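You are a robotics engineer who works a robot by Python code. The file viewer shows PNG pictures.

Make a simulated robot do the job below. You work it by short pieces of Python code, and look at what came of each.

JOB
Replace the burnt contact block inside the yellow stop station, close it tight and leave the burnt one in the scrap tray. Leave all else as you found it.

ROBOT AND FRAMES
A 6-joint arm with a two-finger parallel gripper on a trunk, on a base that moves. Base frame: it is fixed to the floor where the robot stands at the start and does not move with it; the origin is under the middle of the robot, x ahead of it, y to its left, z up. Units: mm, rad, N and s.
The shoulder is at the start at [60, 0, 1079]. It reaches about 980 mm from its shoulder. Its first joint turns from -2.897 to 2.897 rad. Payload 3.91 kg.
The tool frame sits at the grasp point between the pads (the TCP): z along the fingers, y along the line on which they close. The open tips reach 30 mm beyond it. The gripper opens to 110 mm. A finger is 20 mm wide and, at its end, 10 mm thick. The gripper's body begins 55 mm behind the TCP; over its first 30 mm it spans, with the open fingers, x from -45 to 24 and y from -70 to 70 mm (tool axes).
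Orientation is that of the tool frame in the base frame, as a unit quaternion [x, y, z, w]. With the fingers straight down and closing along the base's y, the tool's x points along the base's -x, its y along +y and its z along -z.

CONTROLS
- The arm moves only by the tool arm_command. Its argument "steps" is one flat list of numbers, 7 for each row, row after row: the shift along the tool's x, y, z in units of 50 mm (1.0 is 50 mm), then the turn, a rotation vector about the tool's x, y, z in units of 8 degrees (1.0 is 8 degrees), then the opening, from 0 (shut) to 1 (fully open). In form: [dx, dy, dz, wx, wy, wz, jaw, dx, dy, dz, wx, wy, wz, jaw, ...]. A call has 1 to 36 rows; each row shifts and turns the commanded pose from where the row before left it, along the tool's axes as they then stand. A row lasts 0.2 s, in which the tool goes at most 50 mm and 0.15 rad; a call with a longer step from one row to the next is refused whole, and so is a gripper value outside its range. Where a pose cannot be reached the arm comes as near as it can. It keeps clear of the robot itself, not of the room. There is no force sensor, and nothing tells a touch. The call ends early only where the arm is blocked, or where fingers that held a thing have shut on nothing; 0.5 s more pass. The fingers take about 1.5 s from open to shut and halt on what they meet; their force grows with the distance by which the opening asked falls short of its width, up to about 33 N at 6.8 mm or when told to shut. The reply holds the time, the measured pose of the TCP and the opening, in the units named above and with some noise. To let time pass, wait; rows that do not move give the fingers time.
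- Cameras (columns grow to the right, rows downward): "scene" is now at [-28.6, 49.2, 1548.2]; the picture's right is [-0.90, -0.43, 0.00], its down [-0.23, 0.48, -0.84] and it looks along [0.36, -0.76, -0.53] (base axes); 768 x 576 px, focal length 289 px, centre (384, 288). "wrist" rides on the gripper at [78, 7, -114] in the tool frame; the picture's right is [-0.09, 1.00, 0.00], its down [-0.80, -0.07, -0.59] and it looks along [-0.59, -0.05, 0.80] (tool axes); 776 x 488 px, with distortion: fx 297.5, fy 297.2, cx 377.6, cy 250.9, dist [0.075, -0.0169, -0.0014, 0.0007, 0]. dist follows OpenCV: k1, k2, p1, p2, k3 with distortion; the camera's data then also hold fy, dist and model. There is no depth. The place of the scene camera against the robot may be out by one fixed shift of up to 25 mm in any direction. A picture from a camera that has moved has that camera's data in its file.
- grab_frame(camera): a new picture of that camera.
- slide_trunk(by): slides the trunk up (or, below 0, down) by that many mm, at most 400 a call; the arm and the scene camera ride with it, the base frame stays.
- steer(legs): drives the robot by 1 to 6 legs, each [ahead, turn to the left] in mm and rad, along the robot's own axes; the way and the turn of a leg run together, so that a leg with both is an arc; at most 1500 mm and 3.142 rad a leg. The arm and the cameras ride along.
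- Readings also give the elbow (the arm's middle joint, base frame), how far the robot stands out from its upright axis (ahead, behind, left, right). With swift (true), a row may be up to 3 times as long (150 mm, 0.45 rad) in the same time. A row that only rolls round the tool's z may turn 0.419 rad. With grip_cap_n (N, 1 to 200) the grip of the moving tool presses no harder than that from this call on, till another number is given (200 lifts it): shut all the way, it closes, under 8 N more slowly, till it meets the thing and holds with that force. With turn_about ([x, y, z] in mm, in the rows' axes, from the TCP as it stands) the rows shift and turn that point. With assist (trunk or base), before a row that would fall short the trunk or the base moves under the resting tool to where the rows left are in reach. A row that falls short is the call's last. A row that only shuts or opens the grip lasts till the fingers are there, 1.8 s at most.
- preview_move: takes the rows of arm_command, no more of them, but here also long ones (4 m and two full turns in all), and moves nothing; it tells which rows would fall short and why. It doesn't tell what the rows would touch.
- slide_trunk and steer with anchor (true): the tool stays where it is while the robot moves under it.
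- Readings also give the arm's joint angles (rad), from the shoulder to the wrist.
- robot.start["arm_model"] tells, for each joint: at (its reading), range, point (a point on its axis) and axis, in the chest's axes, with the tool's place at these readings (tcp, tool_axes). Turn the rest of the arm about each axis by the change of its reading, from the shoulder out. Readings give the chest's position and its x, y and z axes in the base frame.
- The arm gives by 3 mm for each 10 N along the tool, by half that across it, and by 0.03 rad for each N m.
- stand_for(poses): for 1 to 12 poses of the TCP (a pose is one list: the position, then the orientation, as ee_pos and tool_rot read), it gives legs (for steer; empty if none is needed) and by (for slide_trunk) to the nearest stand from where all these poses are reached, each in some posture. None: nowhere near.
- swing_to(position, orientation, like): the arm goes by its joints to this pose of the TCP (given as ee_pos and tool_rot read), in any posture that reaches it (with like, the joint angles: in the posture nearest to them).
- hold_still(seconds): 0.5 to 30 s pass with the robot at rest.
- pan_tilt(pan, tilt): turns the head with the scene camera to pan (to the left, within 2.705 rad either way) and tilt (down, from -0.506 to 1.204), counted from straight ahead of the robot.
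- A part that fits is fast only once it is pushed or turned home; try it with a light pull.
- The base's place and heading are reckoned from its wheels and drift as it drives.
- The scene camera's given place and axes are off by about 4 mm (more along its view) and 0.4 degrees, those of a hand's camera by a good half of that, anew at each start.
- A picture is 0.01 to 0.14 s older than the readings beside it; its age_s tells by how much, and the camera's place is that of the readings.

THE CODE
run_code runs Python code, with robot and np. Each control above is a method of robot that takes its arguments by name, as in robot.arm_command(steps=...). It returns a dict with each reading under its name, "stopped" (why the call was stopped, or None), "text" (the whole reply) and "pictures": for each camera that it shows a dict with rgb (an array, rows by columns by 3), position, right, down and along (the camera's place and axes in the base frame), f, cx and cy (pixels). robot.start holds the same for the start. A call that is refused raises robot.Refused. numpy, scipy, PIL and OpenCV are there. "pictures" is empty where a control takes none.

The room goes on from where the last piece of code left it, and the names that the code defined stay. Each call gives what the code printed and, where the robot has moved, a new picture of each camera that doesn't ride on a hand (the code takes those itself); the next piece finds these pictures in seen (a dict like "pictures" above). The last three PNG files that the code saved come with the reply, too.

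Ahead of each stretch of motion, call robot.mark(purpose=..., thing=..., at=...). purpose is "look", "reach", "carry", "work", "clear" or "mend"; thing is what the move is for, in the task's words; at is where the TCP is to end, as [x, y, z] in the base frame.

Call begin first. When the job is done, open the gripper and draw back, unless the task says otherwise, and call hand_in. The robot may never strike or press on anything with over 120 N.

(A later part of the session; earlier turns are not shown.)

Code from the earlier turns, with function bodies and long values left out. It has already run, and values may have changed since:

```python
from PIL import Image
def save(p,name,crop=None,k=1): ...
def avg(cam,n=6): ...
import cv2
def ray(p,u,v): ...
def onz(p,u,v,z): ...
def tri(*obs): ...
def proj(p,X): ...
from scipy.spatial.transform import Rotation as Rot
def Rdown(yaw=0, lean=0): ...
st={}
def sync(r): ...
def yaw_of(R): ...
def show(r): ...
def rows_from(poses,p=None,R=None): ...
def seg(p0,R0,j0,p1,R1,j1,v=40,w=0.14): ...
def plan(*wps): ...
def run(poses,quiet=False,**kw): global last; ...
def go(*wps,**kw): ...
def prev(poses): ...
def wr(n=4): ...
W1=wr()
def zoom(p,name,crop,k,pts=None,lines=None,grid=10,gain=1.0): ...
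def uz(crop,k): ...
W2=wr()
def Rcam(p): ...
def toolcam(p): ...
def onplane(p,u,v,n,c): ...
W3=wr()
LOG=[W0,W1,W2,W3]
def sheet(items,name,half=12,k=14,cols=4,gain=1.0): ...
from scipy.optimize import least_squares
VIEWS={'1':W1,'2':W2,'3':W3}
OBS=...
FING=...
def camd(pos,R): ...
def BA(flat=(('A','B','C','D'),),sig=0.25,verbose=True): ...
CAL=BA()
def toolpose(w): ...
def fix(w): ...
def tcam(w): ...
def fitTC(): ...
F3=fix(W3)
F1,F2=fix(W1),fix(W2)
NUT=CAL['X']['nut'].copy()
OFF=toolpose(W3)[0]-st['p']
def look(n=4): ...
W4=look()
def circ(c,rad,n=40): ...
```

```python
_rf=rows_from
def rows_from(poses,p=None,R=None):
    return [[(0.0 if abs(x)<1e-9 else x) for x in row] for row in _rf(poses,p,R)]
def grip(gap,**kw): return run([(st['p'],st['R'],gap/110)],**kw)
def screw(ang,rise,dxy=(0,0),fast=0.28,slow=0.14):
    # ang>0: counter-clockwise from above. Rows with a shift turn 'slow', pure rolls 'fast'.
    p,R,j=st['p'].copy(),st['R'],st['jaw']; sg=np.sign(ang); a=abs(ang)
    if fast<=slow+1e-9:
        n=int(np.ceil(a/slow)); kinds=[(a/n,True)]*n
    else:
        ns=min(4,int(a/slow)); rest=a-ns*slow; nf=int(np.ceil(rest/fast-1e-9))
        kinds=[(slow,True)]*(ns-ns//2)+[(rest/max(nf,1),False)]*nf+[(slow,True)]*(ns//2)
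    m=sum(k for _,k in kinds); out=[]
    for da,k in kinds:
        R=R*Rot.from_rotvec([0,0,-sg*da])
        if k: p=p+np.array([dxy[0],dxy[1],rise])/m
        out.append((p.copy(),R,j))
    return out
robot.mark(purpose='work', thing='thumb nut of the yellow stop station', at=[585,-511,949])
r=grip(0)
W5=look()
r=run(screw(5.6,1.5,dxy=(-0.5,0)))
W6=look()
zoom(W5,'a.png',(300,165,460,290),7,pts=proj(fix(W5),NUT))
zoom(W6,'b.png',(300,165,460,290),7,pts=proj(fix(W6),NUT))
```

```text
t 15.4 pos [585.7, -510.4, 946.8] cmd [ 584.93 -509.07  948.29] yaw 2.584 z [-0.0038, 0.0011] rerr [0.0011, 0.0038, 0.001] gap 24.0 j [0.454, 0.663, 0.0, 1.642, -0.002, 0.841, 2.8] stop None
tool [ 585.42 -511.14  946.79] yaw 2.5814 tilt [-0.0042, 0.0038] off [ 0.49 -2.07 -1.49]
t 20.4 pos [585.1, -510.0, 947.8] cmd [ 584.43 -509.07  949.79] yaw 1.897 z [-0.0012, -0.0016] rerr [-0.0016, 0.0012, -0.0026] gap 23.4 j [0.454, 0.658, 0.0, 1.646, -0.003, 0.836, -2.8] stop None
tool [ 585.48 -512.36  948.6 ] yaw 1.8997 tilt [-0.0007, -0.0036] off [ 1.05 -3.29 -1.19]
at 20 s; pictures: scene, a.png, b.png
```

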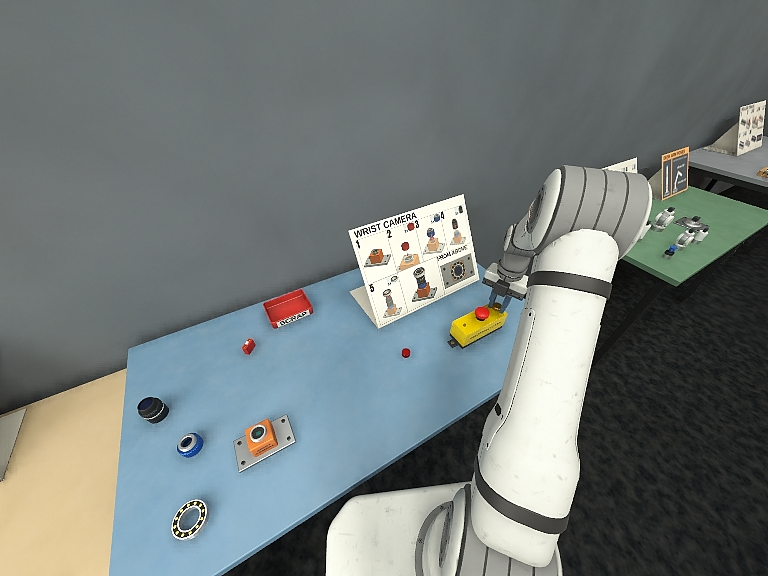

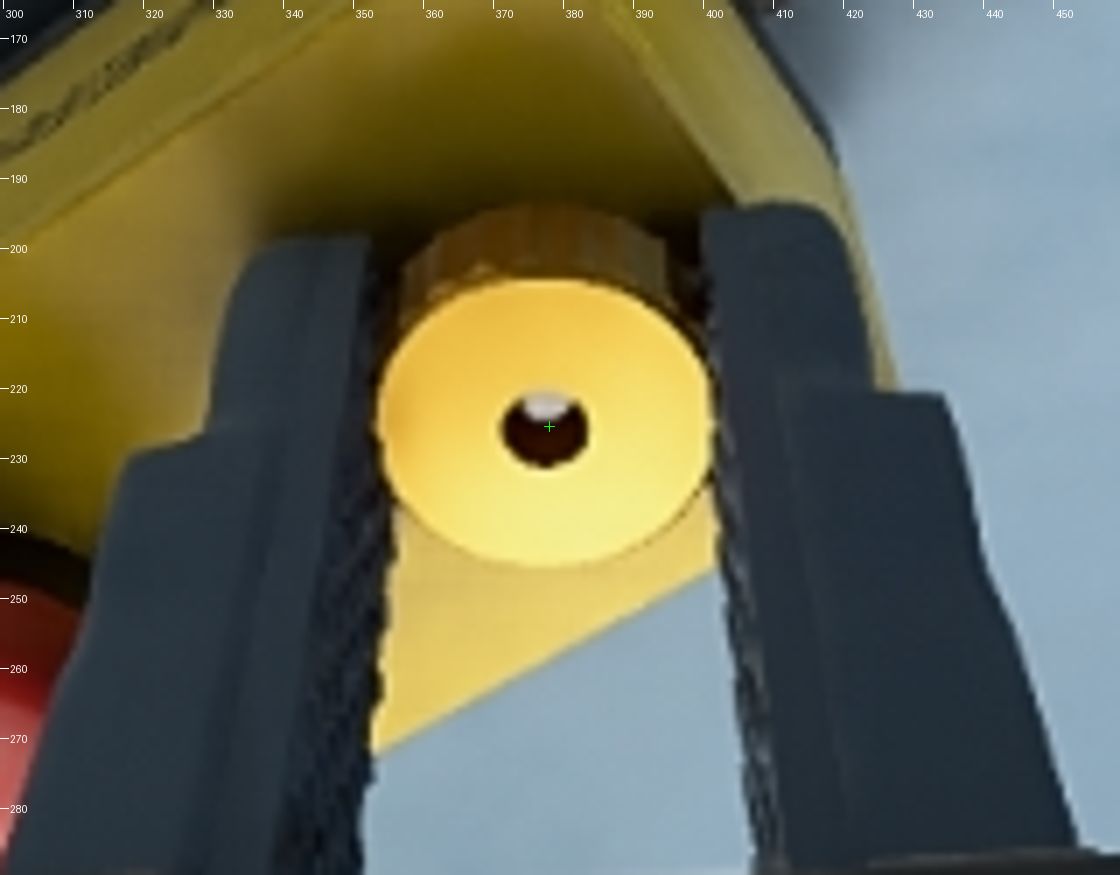

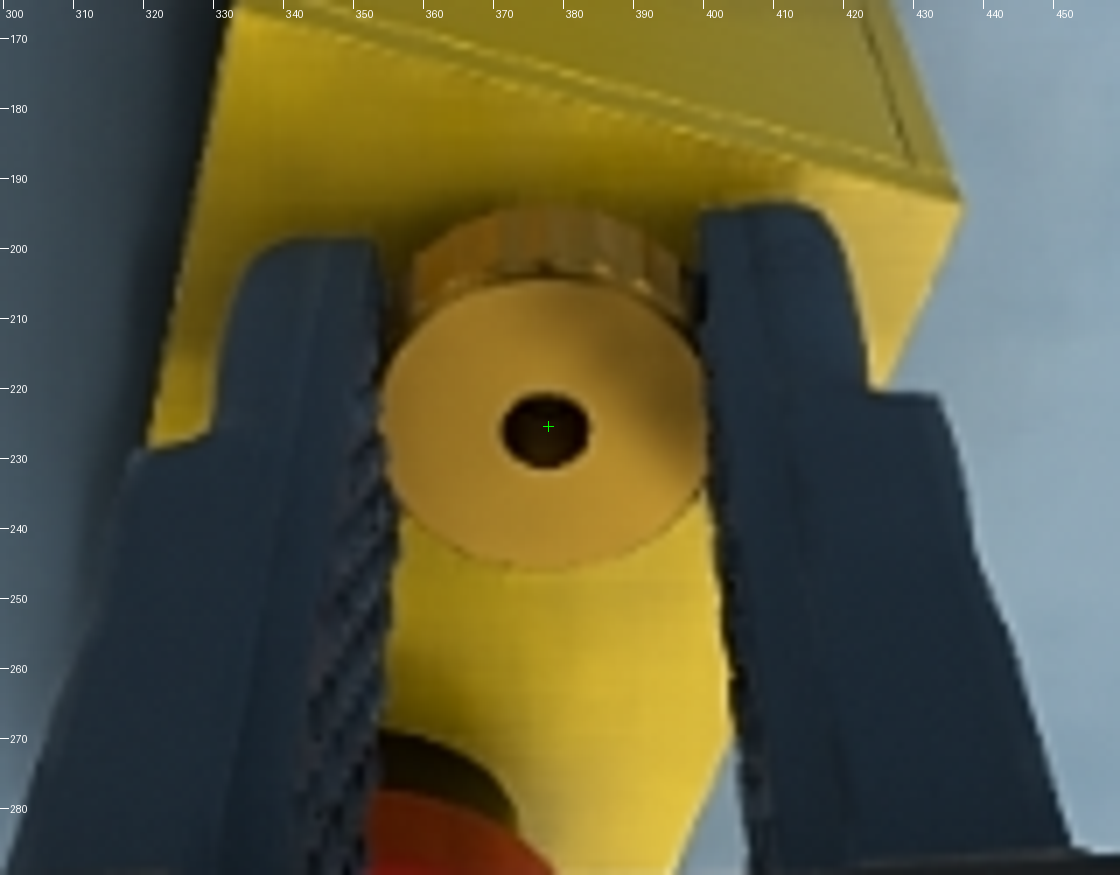

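```python
robot.mark(purpose='work', thing='thumb nut of the yellow stop station', at=[585,-511,951])
r=go(dict(p=st['p']+[0,0,2.5]))
W7=look()
zoom(W7,'b.png',(300,165,460,290),7,pts=proj(fix(W7),NUT))
def shift(a,b,box):
    g=lambda p:cv2.cvtColor(p['rgb'],cv2.COLOR_RGB2GRAY).astype(np.float32)
    A=g(a)[box[1]:box[3],box[0]:box[2]]; M=np.array([[1,0,box[0]],[0,1,box[1]]],np.float32)
    cc,M=cv2.findTransformECC(A,g(b),M,cv2.MOTION_TRANSLATION,(3,100,1e-6),None,1); return (M[:,2]-box[:2]).round(2),round(cc,3)
print('cover',shift(W6,W7,(425,165,450,210)),'nut',shift(W6,W7,(365,215,392,238)))
save(W7,'a.png',k=2)
```

```text
t 20.7 pos [585.1, -510.0, 947.8] cmd [ 584.43 -509.07  952.29] yaw 1.897 z [-0.0012, -0.0016] rerr [-0.0016, 0.0012, -0.0026] gap 23.4 j [0.454, 0.656, 0.0, 1.648, -0.003, 0.836, -2.8] stop None
tool [ 585.47 -512.31  948.63] yaw 1.8996 tilt [-0.0009, -0.0031] off [ 1.03 -3.24 -3.65]
cover (array([-0.02, -0.01]), 0.998) nut (array([0.  , 0.01]), 0.999)
at 21 s; pictures: scene, b.png, a.png
```

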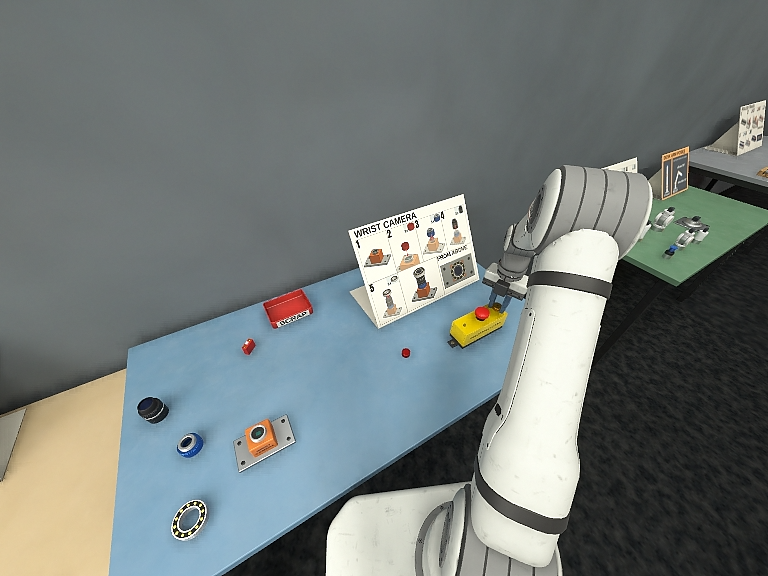

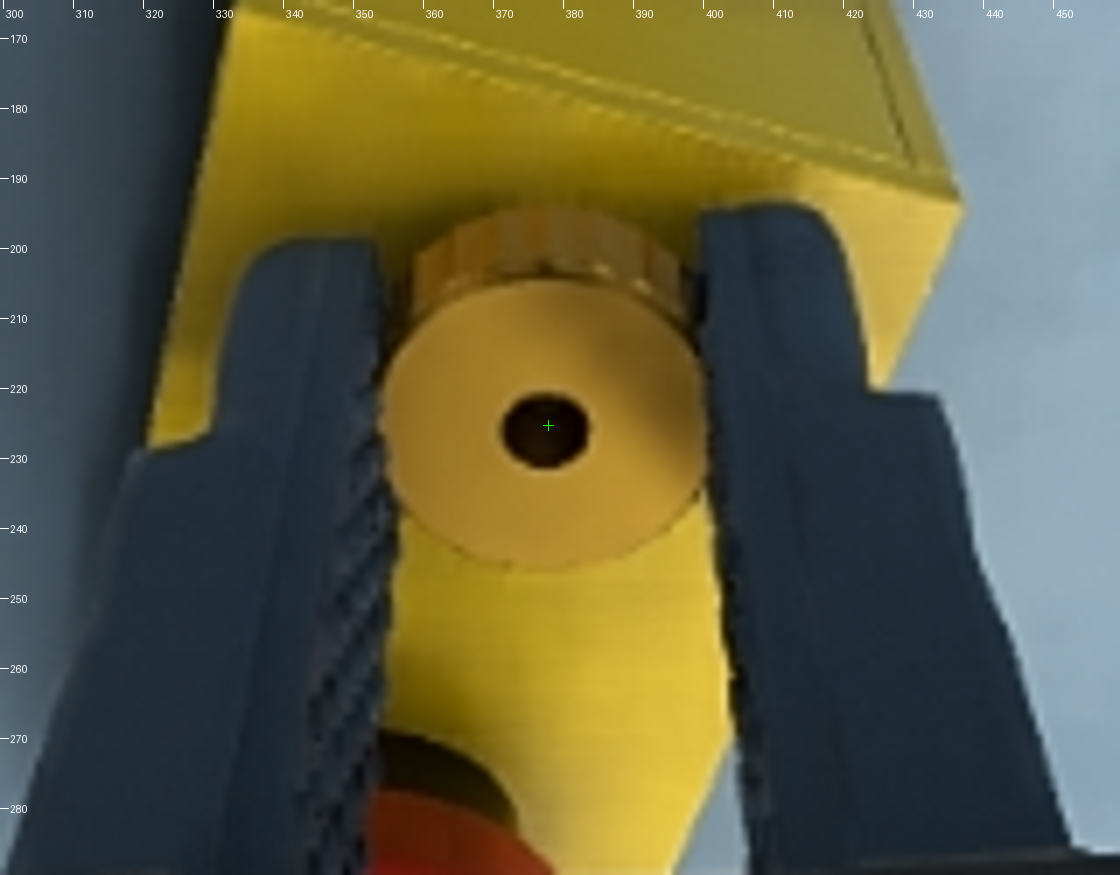

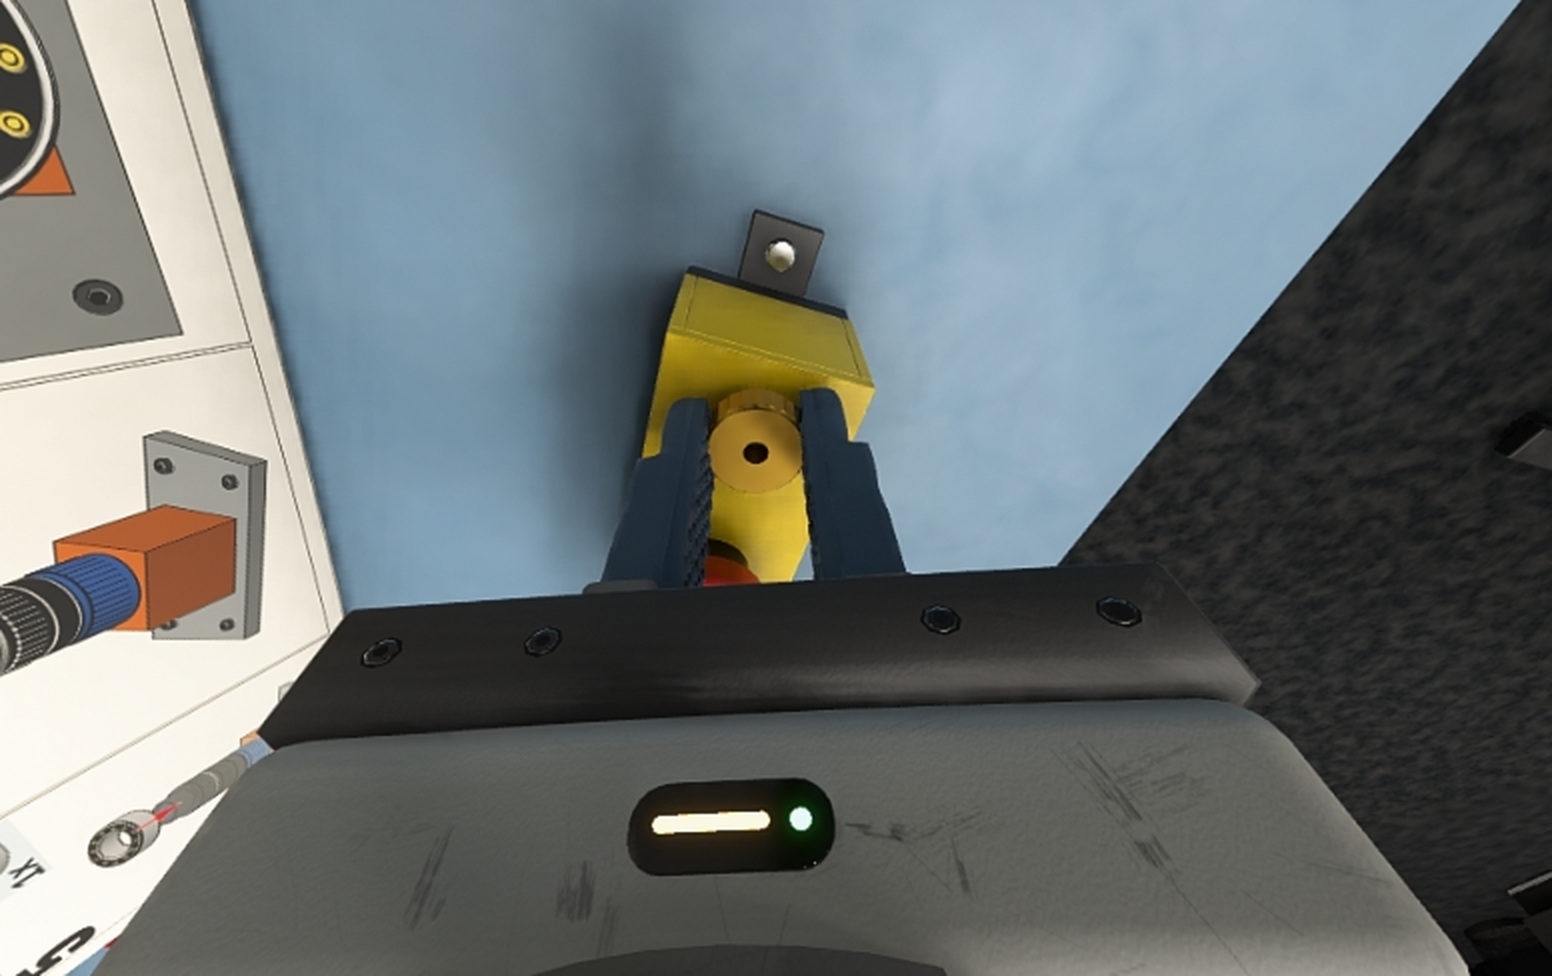

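```python
robot.mark(purpose='work', thing='thumb nut of the yellow stop station', at=[585,-511,952])
def regrip(ang,dz,dxy=(0,0),gap=35):
    grip(gap,quiet=True)
    r=run(screw(ang,dz,dxy,fast=0.40),quiet=True)
    return r
r=regrip(-5.6,-2.7); show(r)
W8=look()
r=grip(0)
W9=look()
r=run(screw(5.6,4.0))
W10=look()
print('cover',shift(W6,W10,(425,165,450,210)),'tab',shift(W6,W10,(365,100,420,150)),'nut',shift(W6,W10,(365,215,392,238)))
print('tab',shift(W5,W9,(385,115,440,175)),'nut',shift(W5,W9,(345,200,410,250)))
zoom(W9,'a.png',(300,165,460,290),7,pts=proj(fix(W9),NUT))
zoom(W10,'b.png',(300,165,460,290),7,pts=proj(fix(W10),NUT))
```

```text
t 25.8 pos [584.9, -510.7, 950.3] cmd [ 584.43 -509.07  949.59] yaw 2.578 z [-0.0014, 0.0025] rerr [0.0025, 0.0014, -0.0048] gap 35.2 j [0.454, 0.658, 0.0, 1.641, 0.002, 0.845, 2.8] stop None
tool [ 585.9  -512.79  951.07] yaw 2.5802 tilt [0.0004, 0.001] off [ 1.47 -3.72  1.48]
t 26.5 pos [585.2, -510.5, 950.8] cmd [ 584.43 -509.07  949.59] yaw 2.578 z [-0.0033, 0.003] rerr [0.003, 0.0033, -0.0048] gap 24.1 j [0.454, 0.656, 0.0, 1.639, 0.002, 0.846, 2.8] stop None
tool [ 586.18 -512.63  951.6 ] yaw 2.5798 tilt [0.0001, 0.0013] off [ 1.75 -3.56  2.02]
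t 31.3 pos [584.1, -510.6, 951.6] cmd [ 584.43 -509.07  953.59] yaw 1.902 z [0.0035, 0.0049] rerr [0.0049, -0.0035, 0.0018] gap 23.1 j [0.456, 0.653, 0.0, 1.642, 0.005, 0.846, -2.812] stop None
tool [ 585.31 -511.1   951.85] yaw 1.9029 tilt [0.0007, 0.0055] off [ 0.87 -2.03 -1.74]
cover (array([-0.77, -4.36]), 0.98) tab (array([ 0.31, -2.96]), 0.983) nut (array([-0.15, -4.14]), 0.994)
tab (array([-0.59, -1.28]), 0.983) nut (array([ 0.07, -2.89]), 0.98)
at 31 s; pictures: scene, a.png, b.png
```

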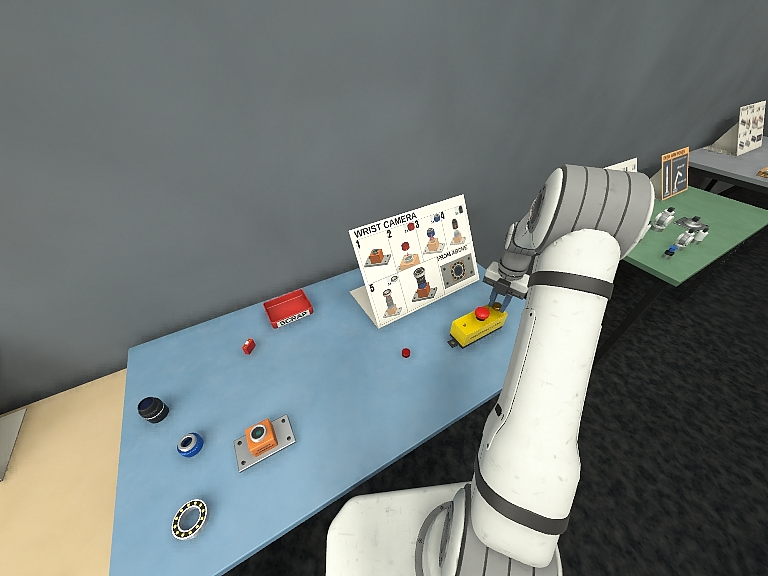

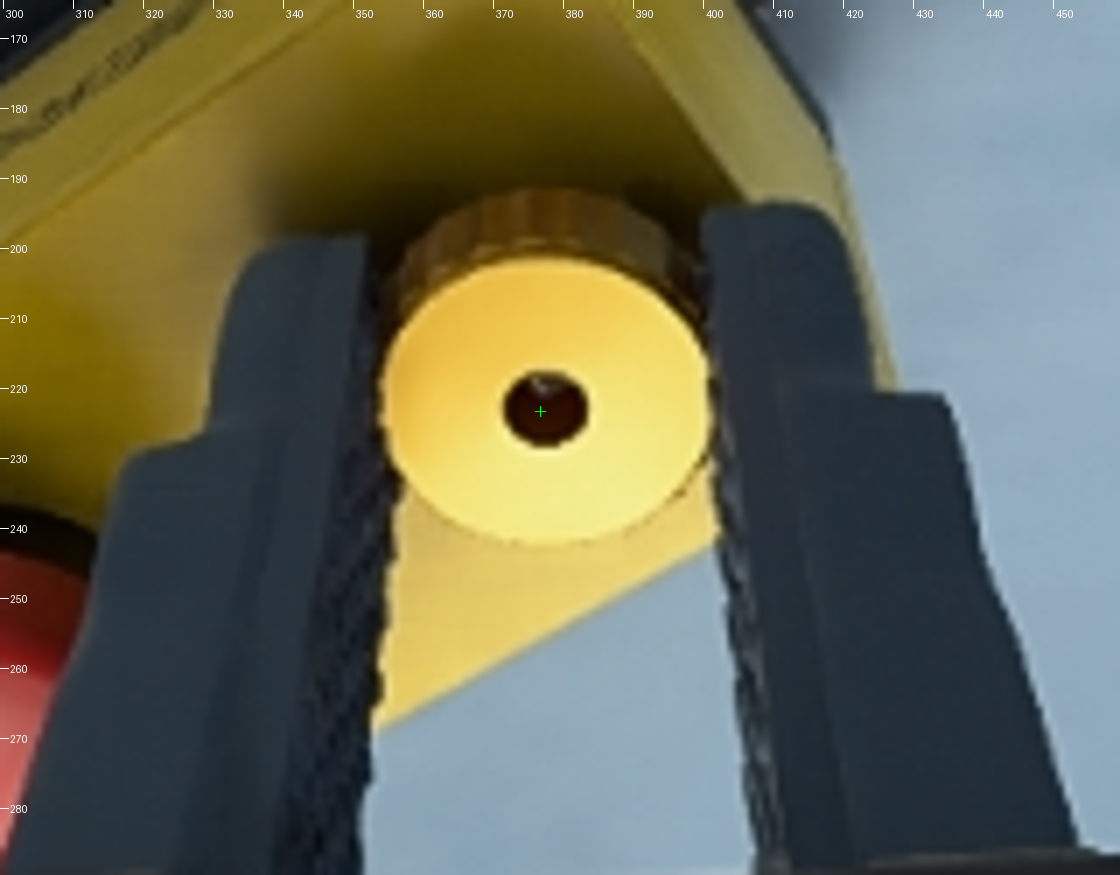

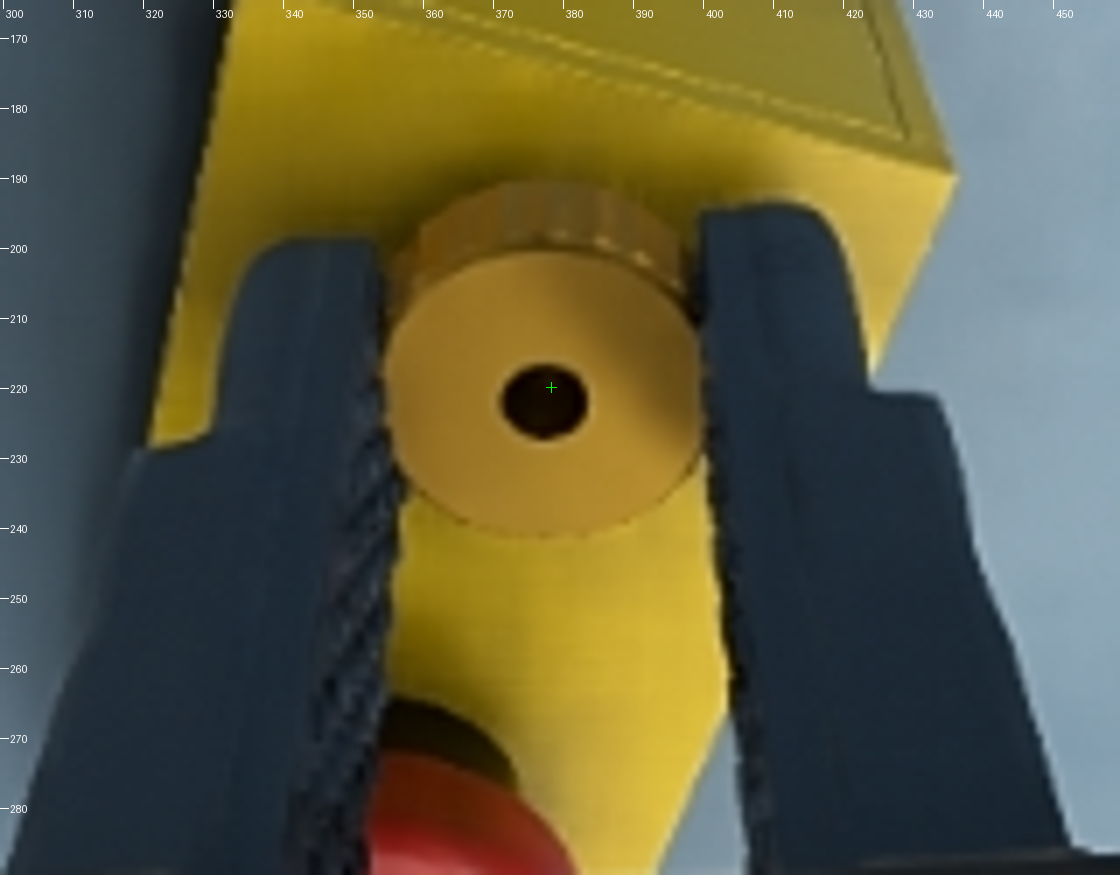

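```python
def holec(w,guess=(377.5,224),rad=12):
    a=w['rgb'][...,0].astype(float); u0,v0=int(guess[0]),int(guess[1])
    sub=a[v0-rad:v0+rad+1,u0-rad:u0+rad+1]; hi=np.median(sub); lo=np.percentile(sub,3)
    wgt=np.clip((hi-(hi-lo)*0.35-sub)/((hi-lo)*0.3),0,1)
    vv,uu=np.mgrid[v0-rad:v0+rad+1,u0-rad:u0+rad+1]
    return (wgt*uu).sum()/wgt.sum(),(wgt*vv).sum()/wgt.sum(),wgt.sum()
def nutz(w):
    # height of the nut's top, using cover corner A as the local reference (view at yaw 1.9)
    f=fix(w); d,_=shift(W6,w,(425,165,450,210)); a=onz(f,437.3+d[0],193+d[1],912.46)
    f['position']=f['position']+CAL['X']['A']-a
    u,v,_=holec(w); o,dd=ray(f,u,v); t=((NUT-o)[:2]@dd[:2])/(dd[:2]@dd[:2]); return (o+t*dd)
print(nutz(W6),nutz(W10),holec(W6),holec(W10))
def regrip(ang,dz,dxy=(0,0),gap=35,relax=0):
    p=st['p']+[0,0,relax]
    run([(p,st['R'],st['jaw']),(p,st['R'],gap/110)] if relax else [(p,st['R'],gap/110)],quiet=True)
    return run(screw(ang,dz,dxy,fast=0.40))
robot.mark(purpose='work', thing='thumb nut of the yellow stop station', at=[585,-511,952])
r=regrip(-5.6,-3.0,relax=-2.5)
W11=look()
r=grip(0)
W12=look()
r=run(screw(5.6,3.5))
W13=look()
print(nutz(W13),holec(W13))
zoom(W12,'a.png',(300,165,460,290),7,pts=proj(fix(W12),NUT))
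zoom(W13,'b.png',(300,165,460,290),7,pts=proj(fix(W13),NUT))
```

```text
[ 585.05 -511.16  931.62] [ 584.91 -511.19  932.55] (np.float64(377.4876505020702), np.float64(226.06224718031697), np.float64(103.00490196078431)) (np.float64(377.4191729766707), np.float64(221.92588399028142), np.float64(102.39855072463769))
t 35.7 pos [584.9, -509.3, 948.1] cmd [ 584.43 -509.07  948.09] yaw 2.576 z [-0.0019, 0.0006] rerr [0.0006, 0.0019, -0.0073] gap 35.0 j [0.456, 0.658, 0.0, 1.644, -0.002, 0.841, 2.805] stop None
tool [ 584.74 -510.86  947.8 ] yaw 2.5771 tilt [-0.0023, 0.0022] off [ 0.31 -1.79 -0.29]
t 37.0 pos [585.2, -509.4, 947.8] cmd [ 584.43 -509.07  948.09] yaw 2.584 z [-0.0038, 0.0011] rerr [0.0011, 0.0038, 0.001] gap 23.5 j [0.454, 0.66, 0.0, 1.644, 0.0, 0.841, 2.794] stop None
tool [ 585.11 -509.93  948.85] yaw 2.5832 tilt [-0.0018, 0.0041] off [ 0.67 -0.86  0.77]
t 42.0 pos [584.7, -509.3, 948.2] cmd [ 584.43 -509.07  951.59] yaw 1.897 z [-0.0032, 0.0023] rerr [0.0023, 0.0033, -0.0026] gap 23.4 j [0.454, 0.658, 0.0, 1.644, 0.002, 0.843, -2.801] stop None
tool [ 585.28 -511.14  949.26] yaw 1.8959 tilt [-0.0007, 0.004] off [ 0.85 -2.07 -2.32]
[ 585.   -511.17  933.19] (np.float64(377.2776995251523), np.float64(225.67393684845547), np.float64(105.48982740333622))
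at 42 s; pictures: scene, a.png, b.png
```

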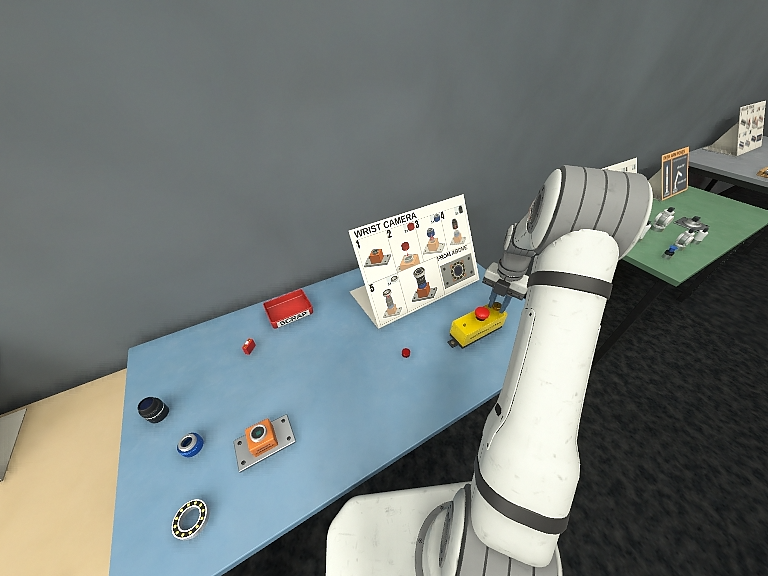

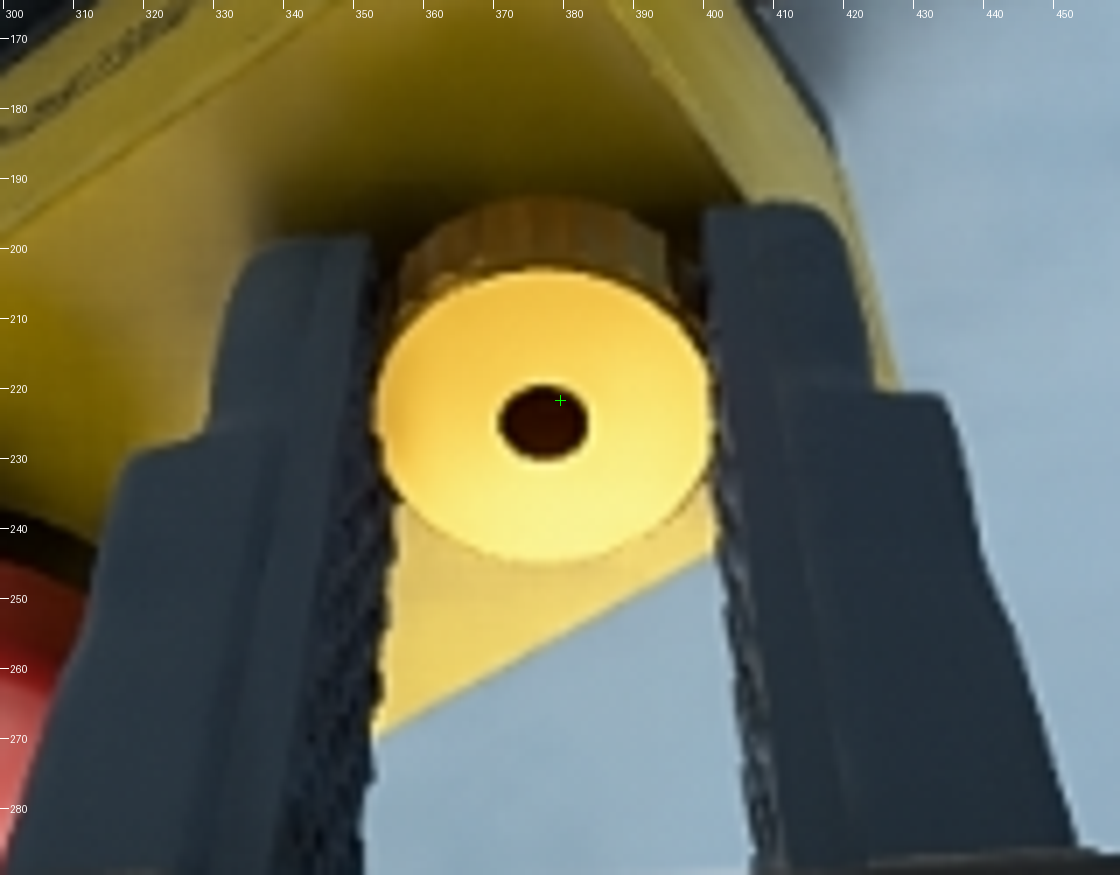

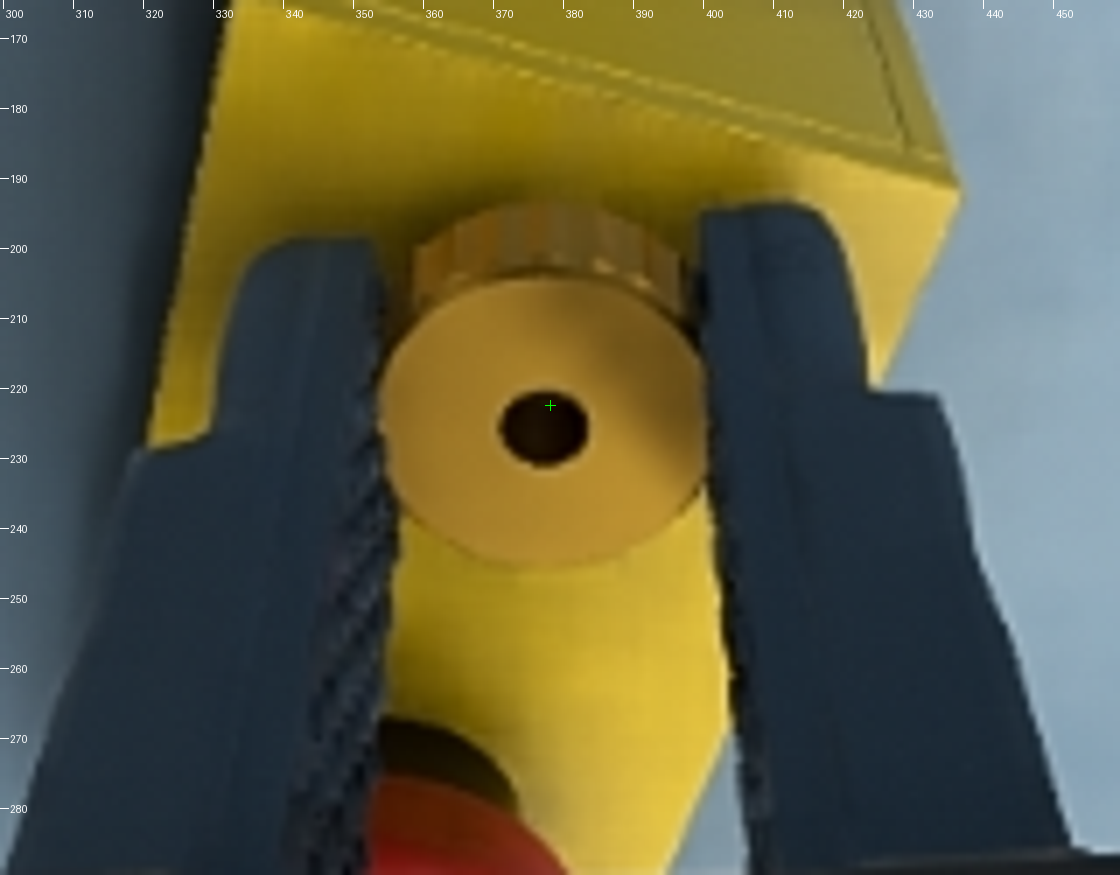

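```python
r=go(dict(p=st['p']+[0,0,2.0]))
W14=look()
print('cover',shift(W13,W14,(425,165,450,210)),'nut',shift(W13,W14,(365,215,392,238)))
print(nutz(W14))
```

```text
t 42.3 pos [584.7, -509.3, 948.2] cmd [ 584.43 -509.07  953.59] yaw 1.897 z [-0.0032, 0.0023] rerr [0.0023, 0.0033, -0.0026] gap 23.4 j [0.454, 0.656, 0.0, 1.644, 0.002, 0.843, -2.801] stop None
tool [ 585.23 -511.21  949.29] yaw 1.8960 tilt [-0.001, 0.0043] off [ 0.8  -2.14 -4.3 ]
cover (array([-0.01, -0.03]), 0.999) nut (array([0.02, 0.02]), 1.0)
[ 584.99 -511.17  933.22]
at 42 s; pictures: scene
```

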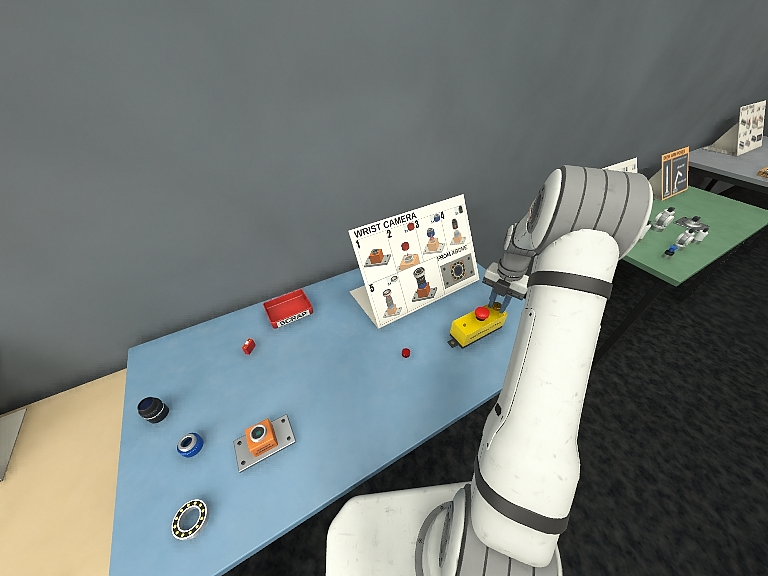

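```python
def unscrew_stroke():
    robot.mark(purpose='work', thing='thumb nut of the yellow stop station', at=[585,-511,float(round(st['p'][2]+1))])
    r=regrip(-5.6,-1.0,relax=-3.5)
    if r['stopped']: return
    r=grip(0); wa=look(2)
    P=screw(5.6,2.0); P.append((P[-1][0]+[0,0,3.4],P[-1][1],0))
    r=run(P); wb=look()
    print(nutz(wb),holec(wb))
    return wa,wb
W15,W16=unscrew_stroke()
zoom(W16,'b.png',(300,165,460,290),7,pts=proj(fix(W16),NUT))
```

```text
t 47.0 pos [584.7, -511.4, 948.6] cmd [ 584.43 -509.07  949.09] yaw 2.580 z [-0.0003, 0.0063] rerr [0.0063, 0.0003, -0.0029] gap 35.2 j [0.456, 0.66, 0.0, 1.641, 0.003, 0.846, 2.794] stop None
t 47.7 pos [585.1, -511.1, 948.5] cmd [ 584.43 -509.07  949.09] yaw 2.580 z [0.0003, 0.0082] rerr [0.0082, -0.0003, -0.0029] gap 23.7 j [0.456, 0.66, 0.0, 1.639, 0.005, 0.846, 2.794] stop None
tool [ 584.8  -511.49  948.24] yaw 2.5808 tilt [-0.002, 0.0057] off [ 0.37 -2.42 -0.84]
t 52.5 pos [585.4, -510.2, 949.4] cmd [ 584.43 -509.07  954.49] yaw 1.897 z [0.0012, 0.0016] rerr [0.0016, -0.0012, -0.0026] gap 23.1 j [0.456, 0.654, 0.0, 1.646, 0.005, 0.841, -2.806] stop None
tool [ 585.39 -510.08  949.68] yaw 1.8976 tilt [0.0032, 0.0039] off [ 0.96 -1.01 -4.8 ]
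[ 584.79 -511.22  934.08] (np.float64(377.42149866270296), np.float64(226.04799983979137), np.float64(103.82912854634507))
at 53 s; pictures: scene, b.png
```

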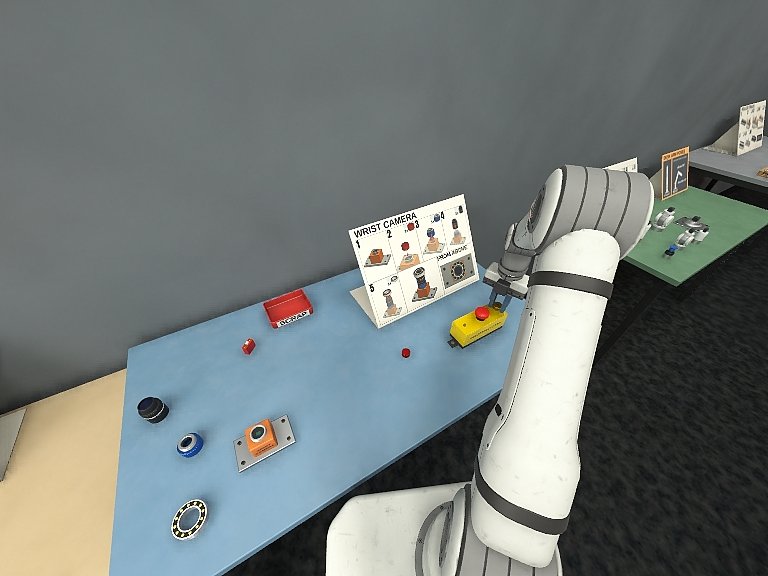

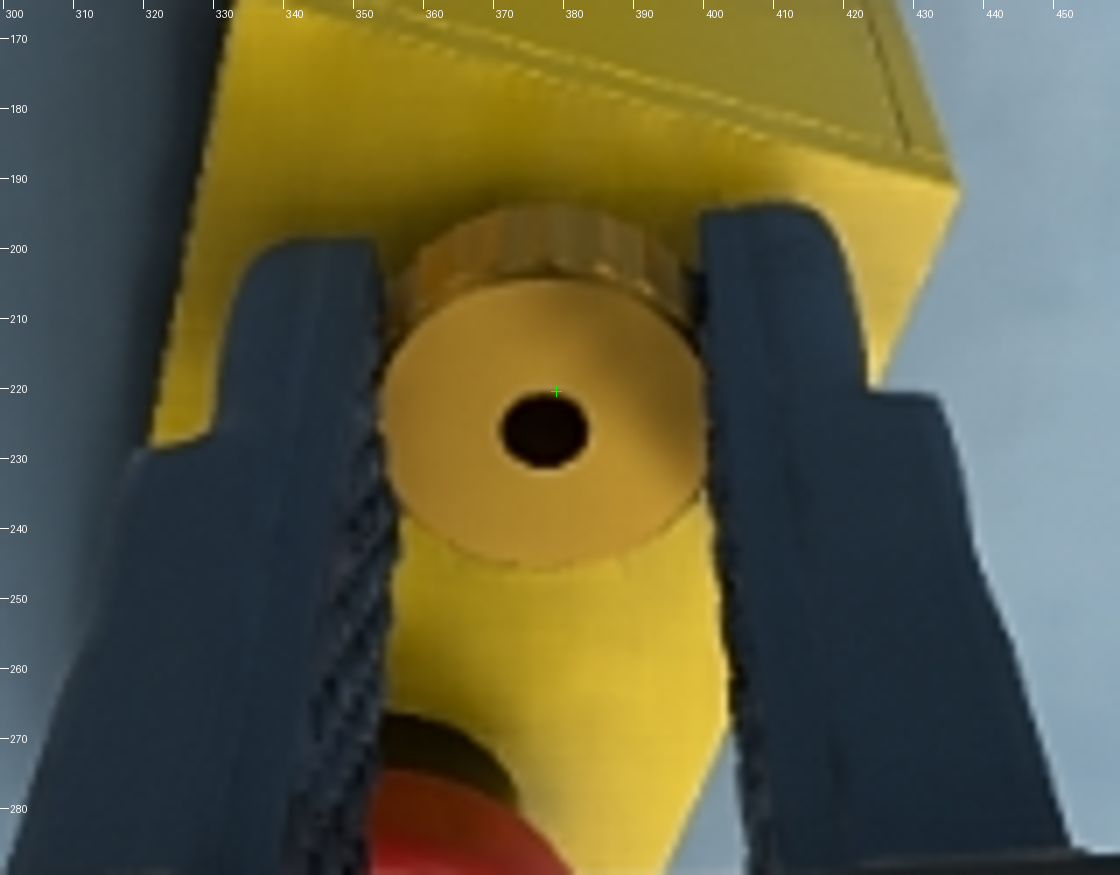

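```python
W17,W18=unscrew_stroke()
zoom(W18,'b.png',(300,165,460,290),7,pts=proj(fix(W18),NUT))
```

```text
t 57.0 pos [583.6, -510.0, 949.5] cmd [ 584.43 -509.07  949.99] yaw 2.582 z [-0.0014, 0.0025] rerr [0.0025, 0.0014, -0.0009] gap 35.1 j [0.457, 0.654, 0.0, 1.648, 0.005, 0.841, 2.791] stop None
t 57.5 pos [584.7, -509.6, 949.8] cmd [ 584.43 -509.07  949.99] yaw 2.580 z [-0.0014, 0.0025] rerr [0.0025, 0.0014, -0.0029] gap 24.1 j [0.457, 0.654, 0.0, 1.646, 0.005, 0.843, 2.793] stop None
tool [ 583.95 -510.77  949.43] yaw 2.5816 tilt [0.0005, 0.0045] off [-0.49 -1.7  -0.55]
t 62.6 pos [583.0, -509.4, 955.0] cmd [ 584.43 -509.07  955.39] yaw 1.899 z [0.0016, -0.0012] rerr [-0.0012, -0.0016, -0.001] gap 23.5 j [0.456, 0.646, 0.0, 1.648, 0.002, 0.845, -2.806] stop None
tool [ 585.05 -510.21  955.2 ] yaw 1.9005 tilt [0.003, -0.0012] off [ 0.61 -1.14 -0.19]
[ 584.48 -511.29  938.32] (np.float64(377.1235796028954), np.float64(222.7246957014032), np.float64(108.46052631578948))
at 63 s; pictures: scene, b.png
```

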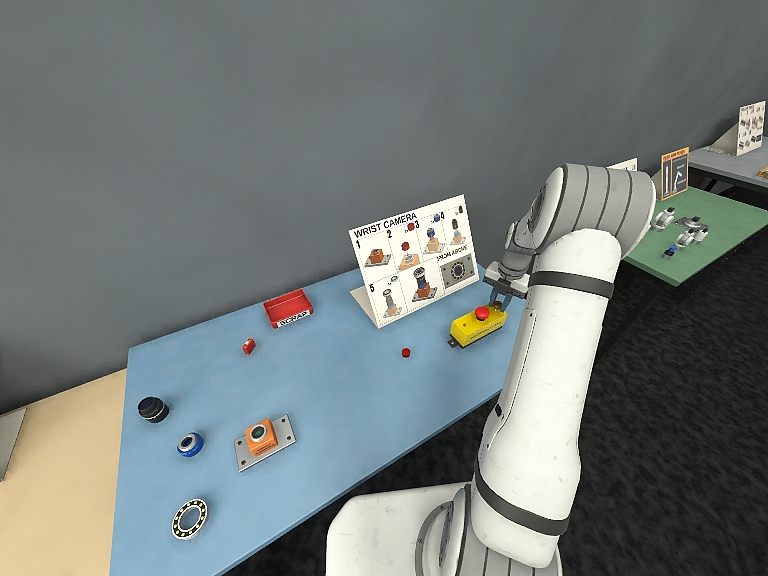

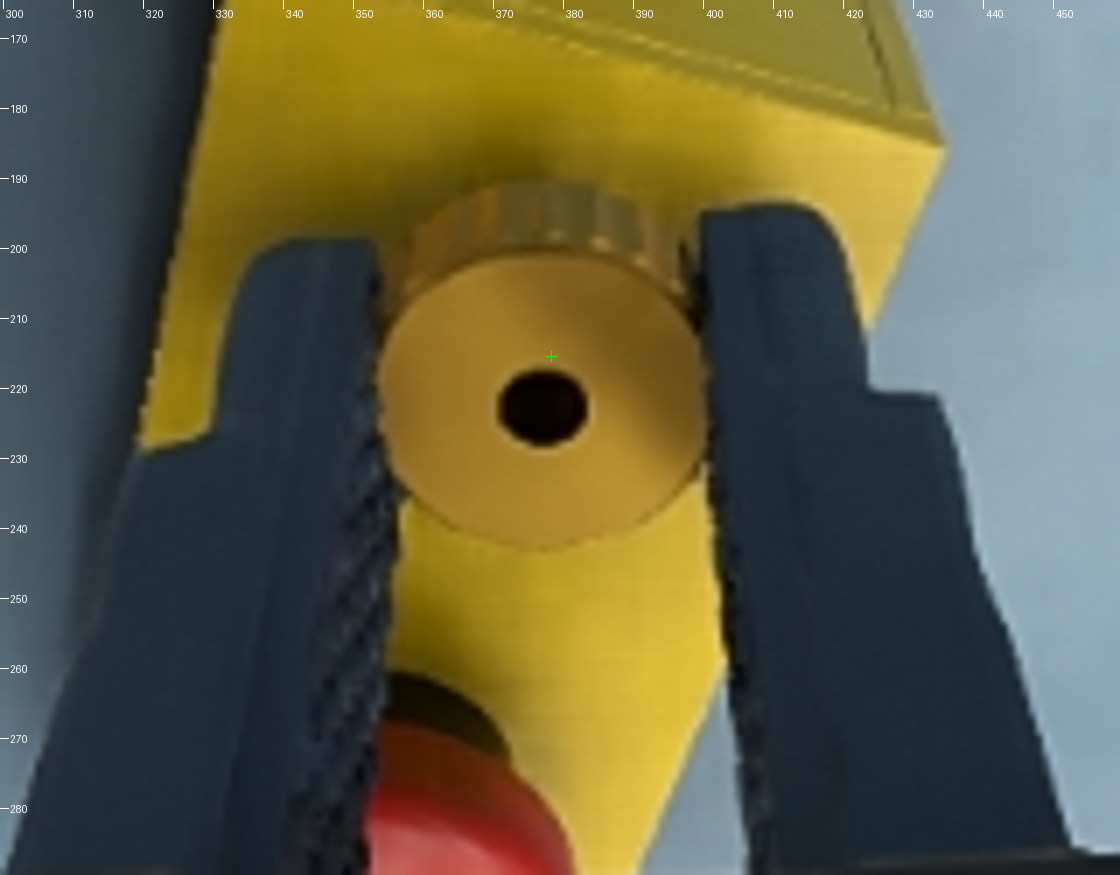

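```python
zoom(W3,'a.png',(355,100,445,165),13,gain=1.8)
zoom(W7,'b.png',(330,95,440,175),11,gain=1.8)
```

```text
at 63 s; pictures: a.png, b.png
```

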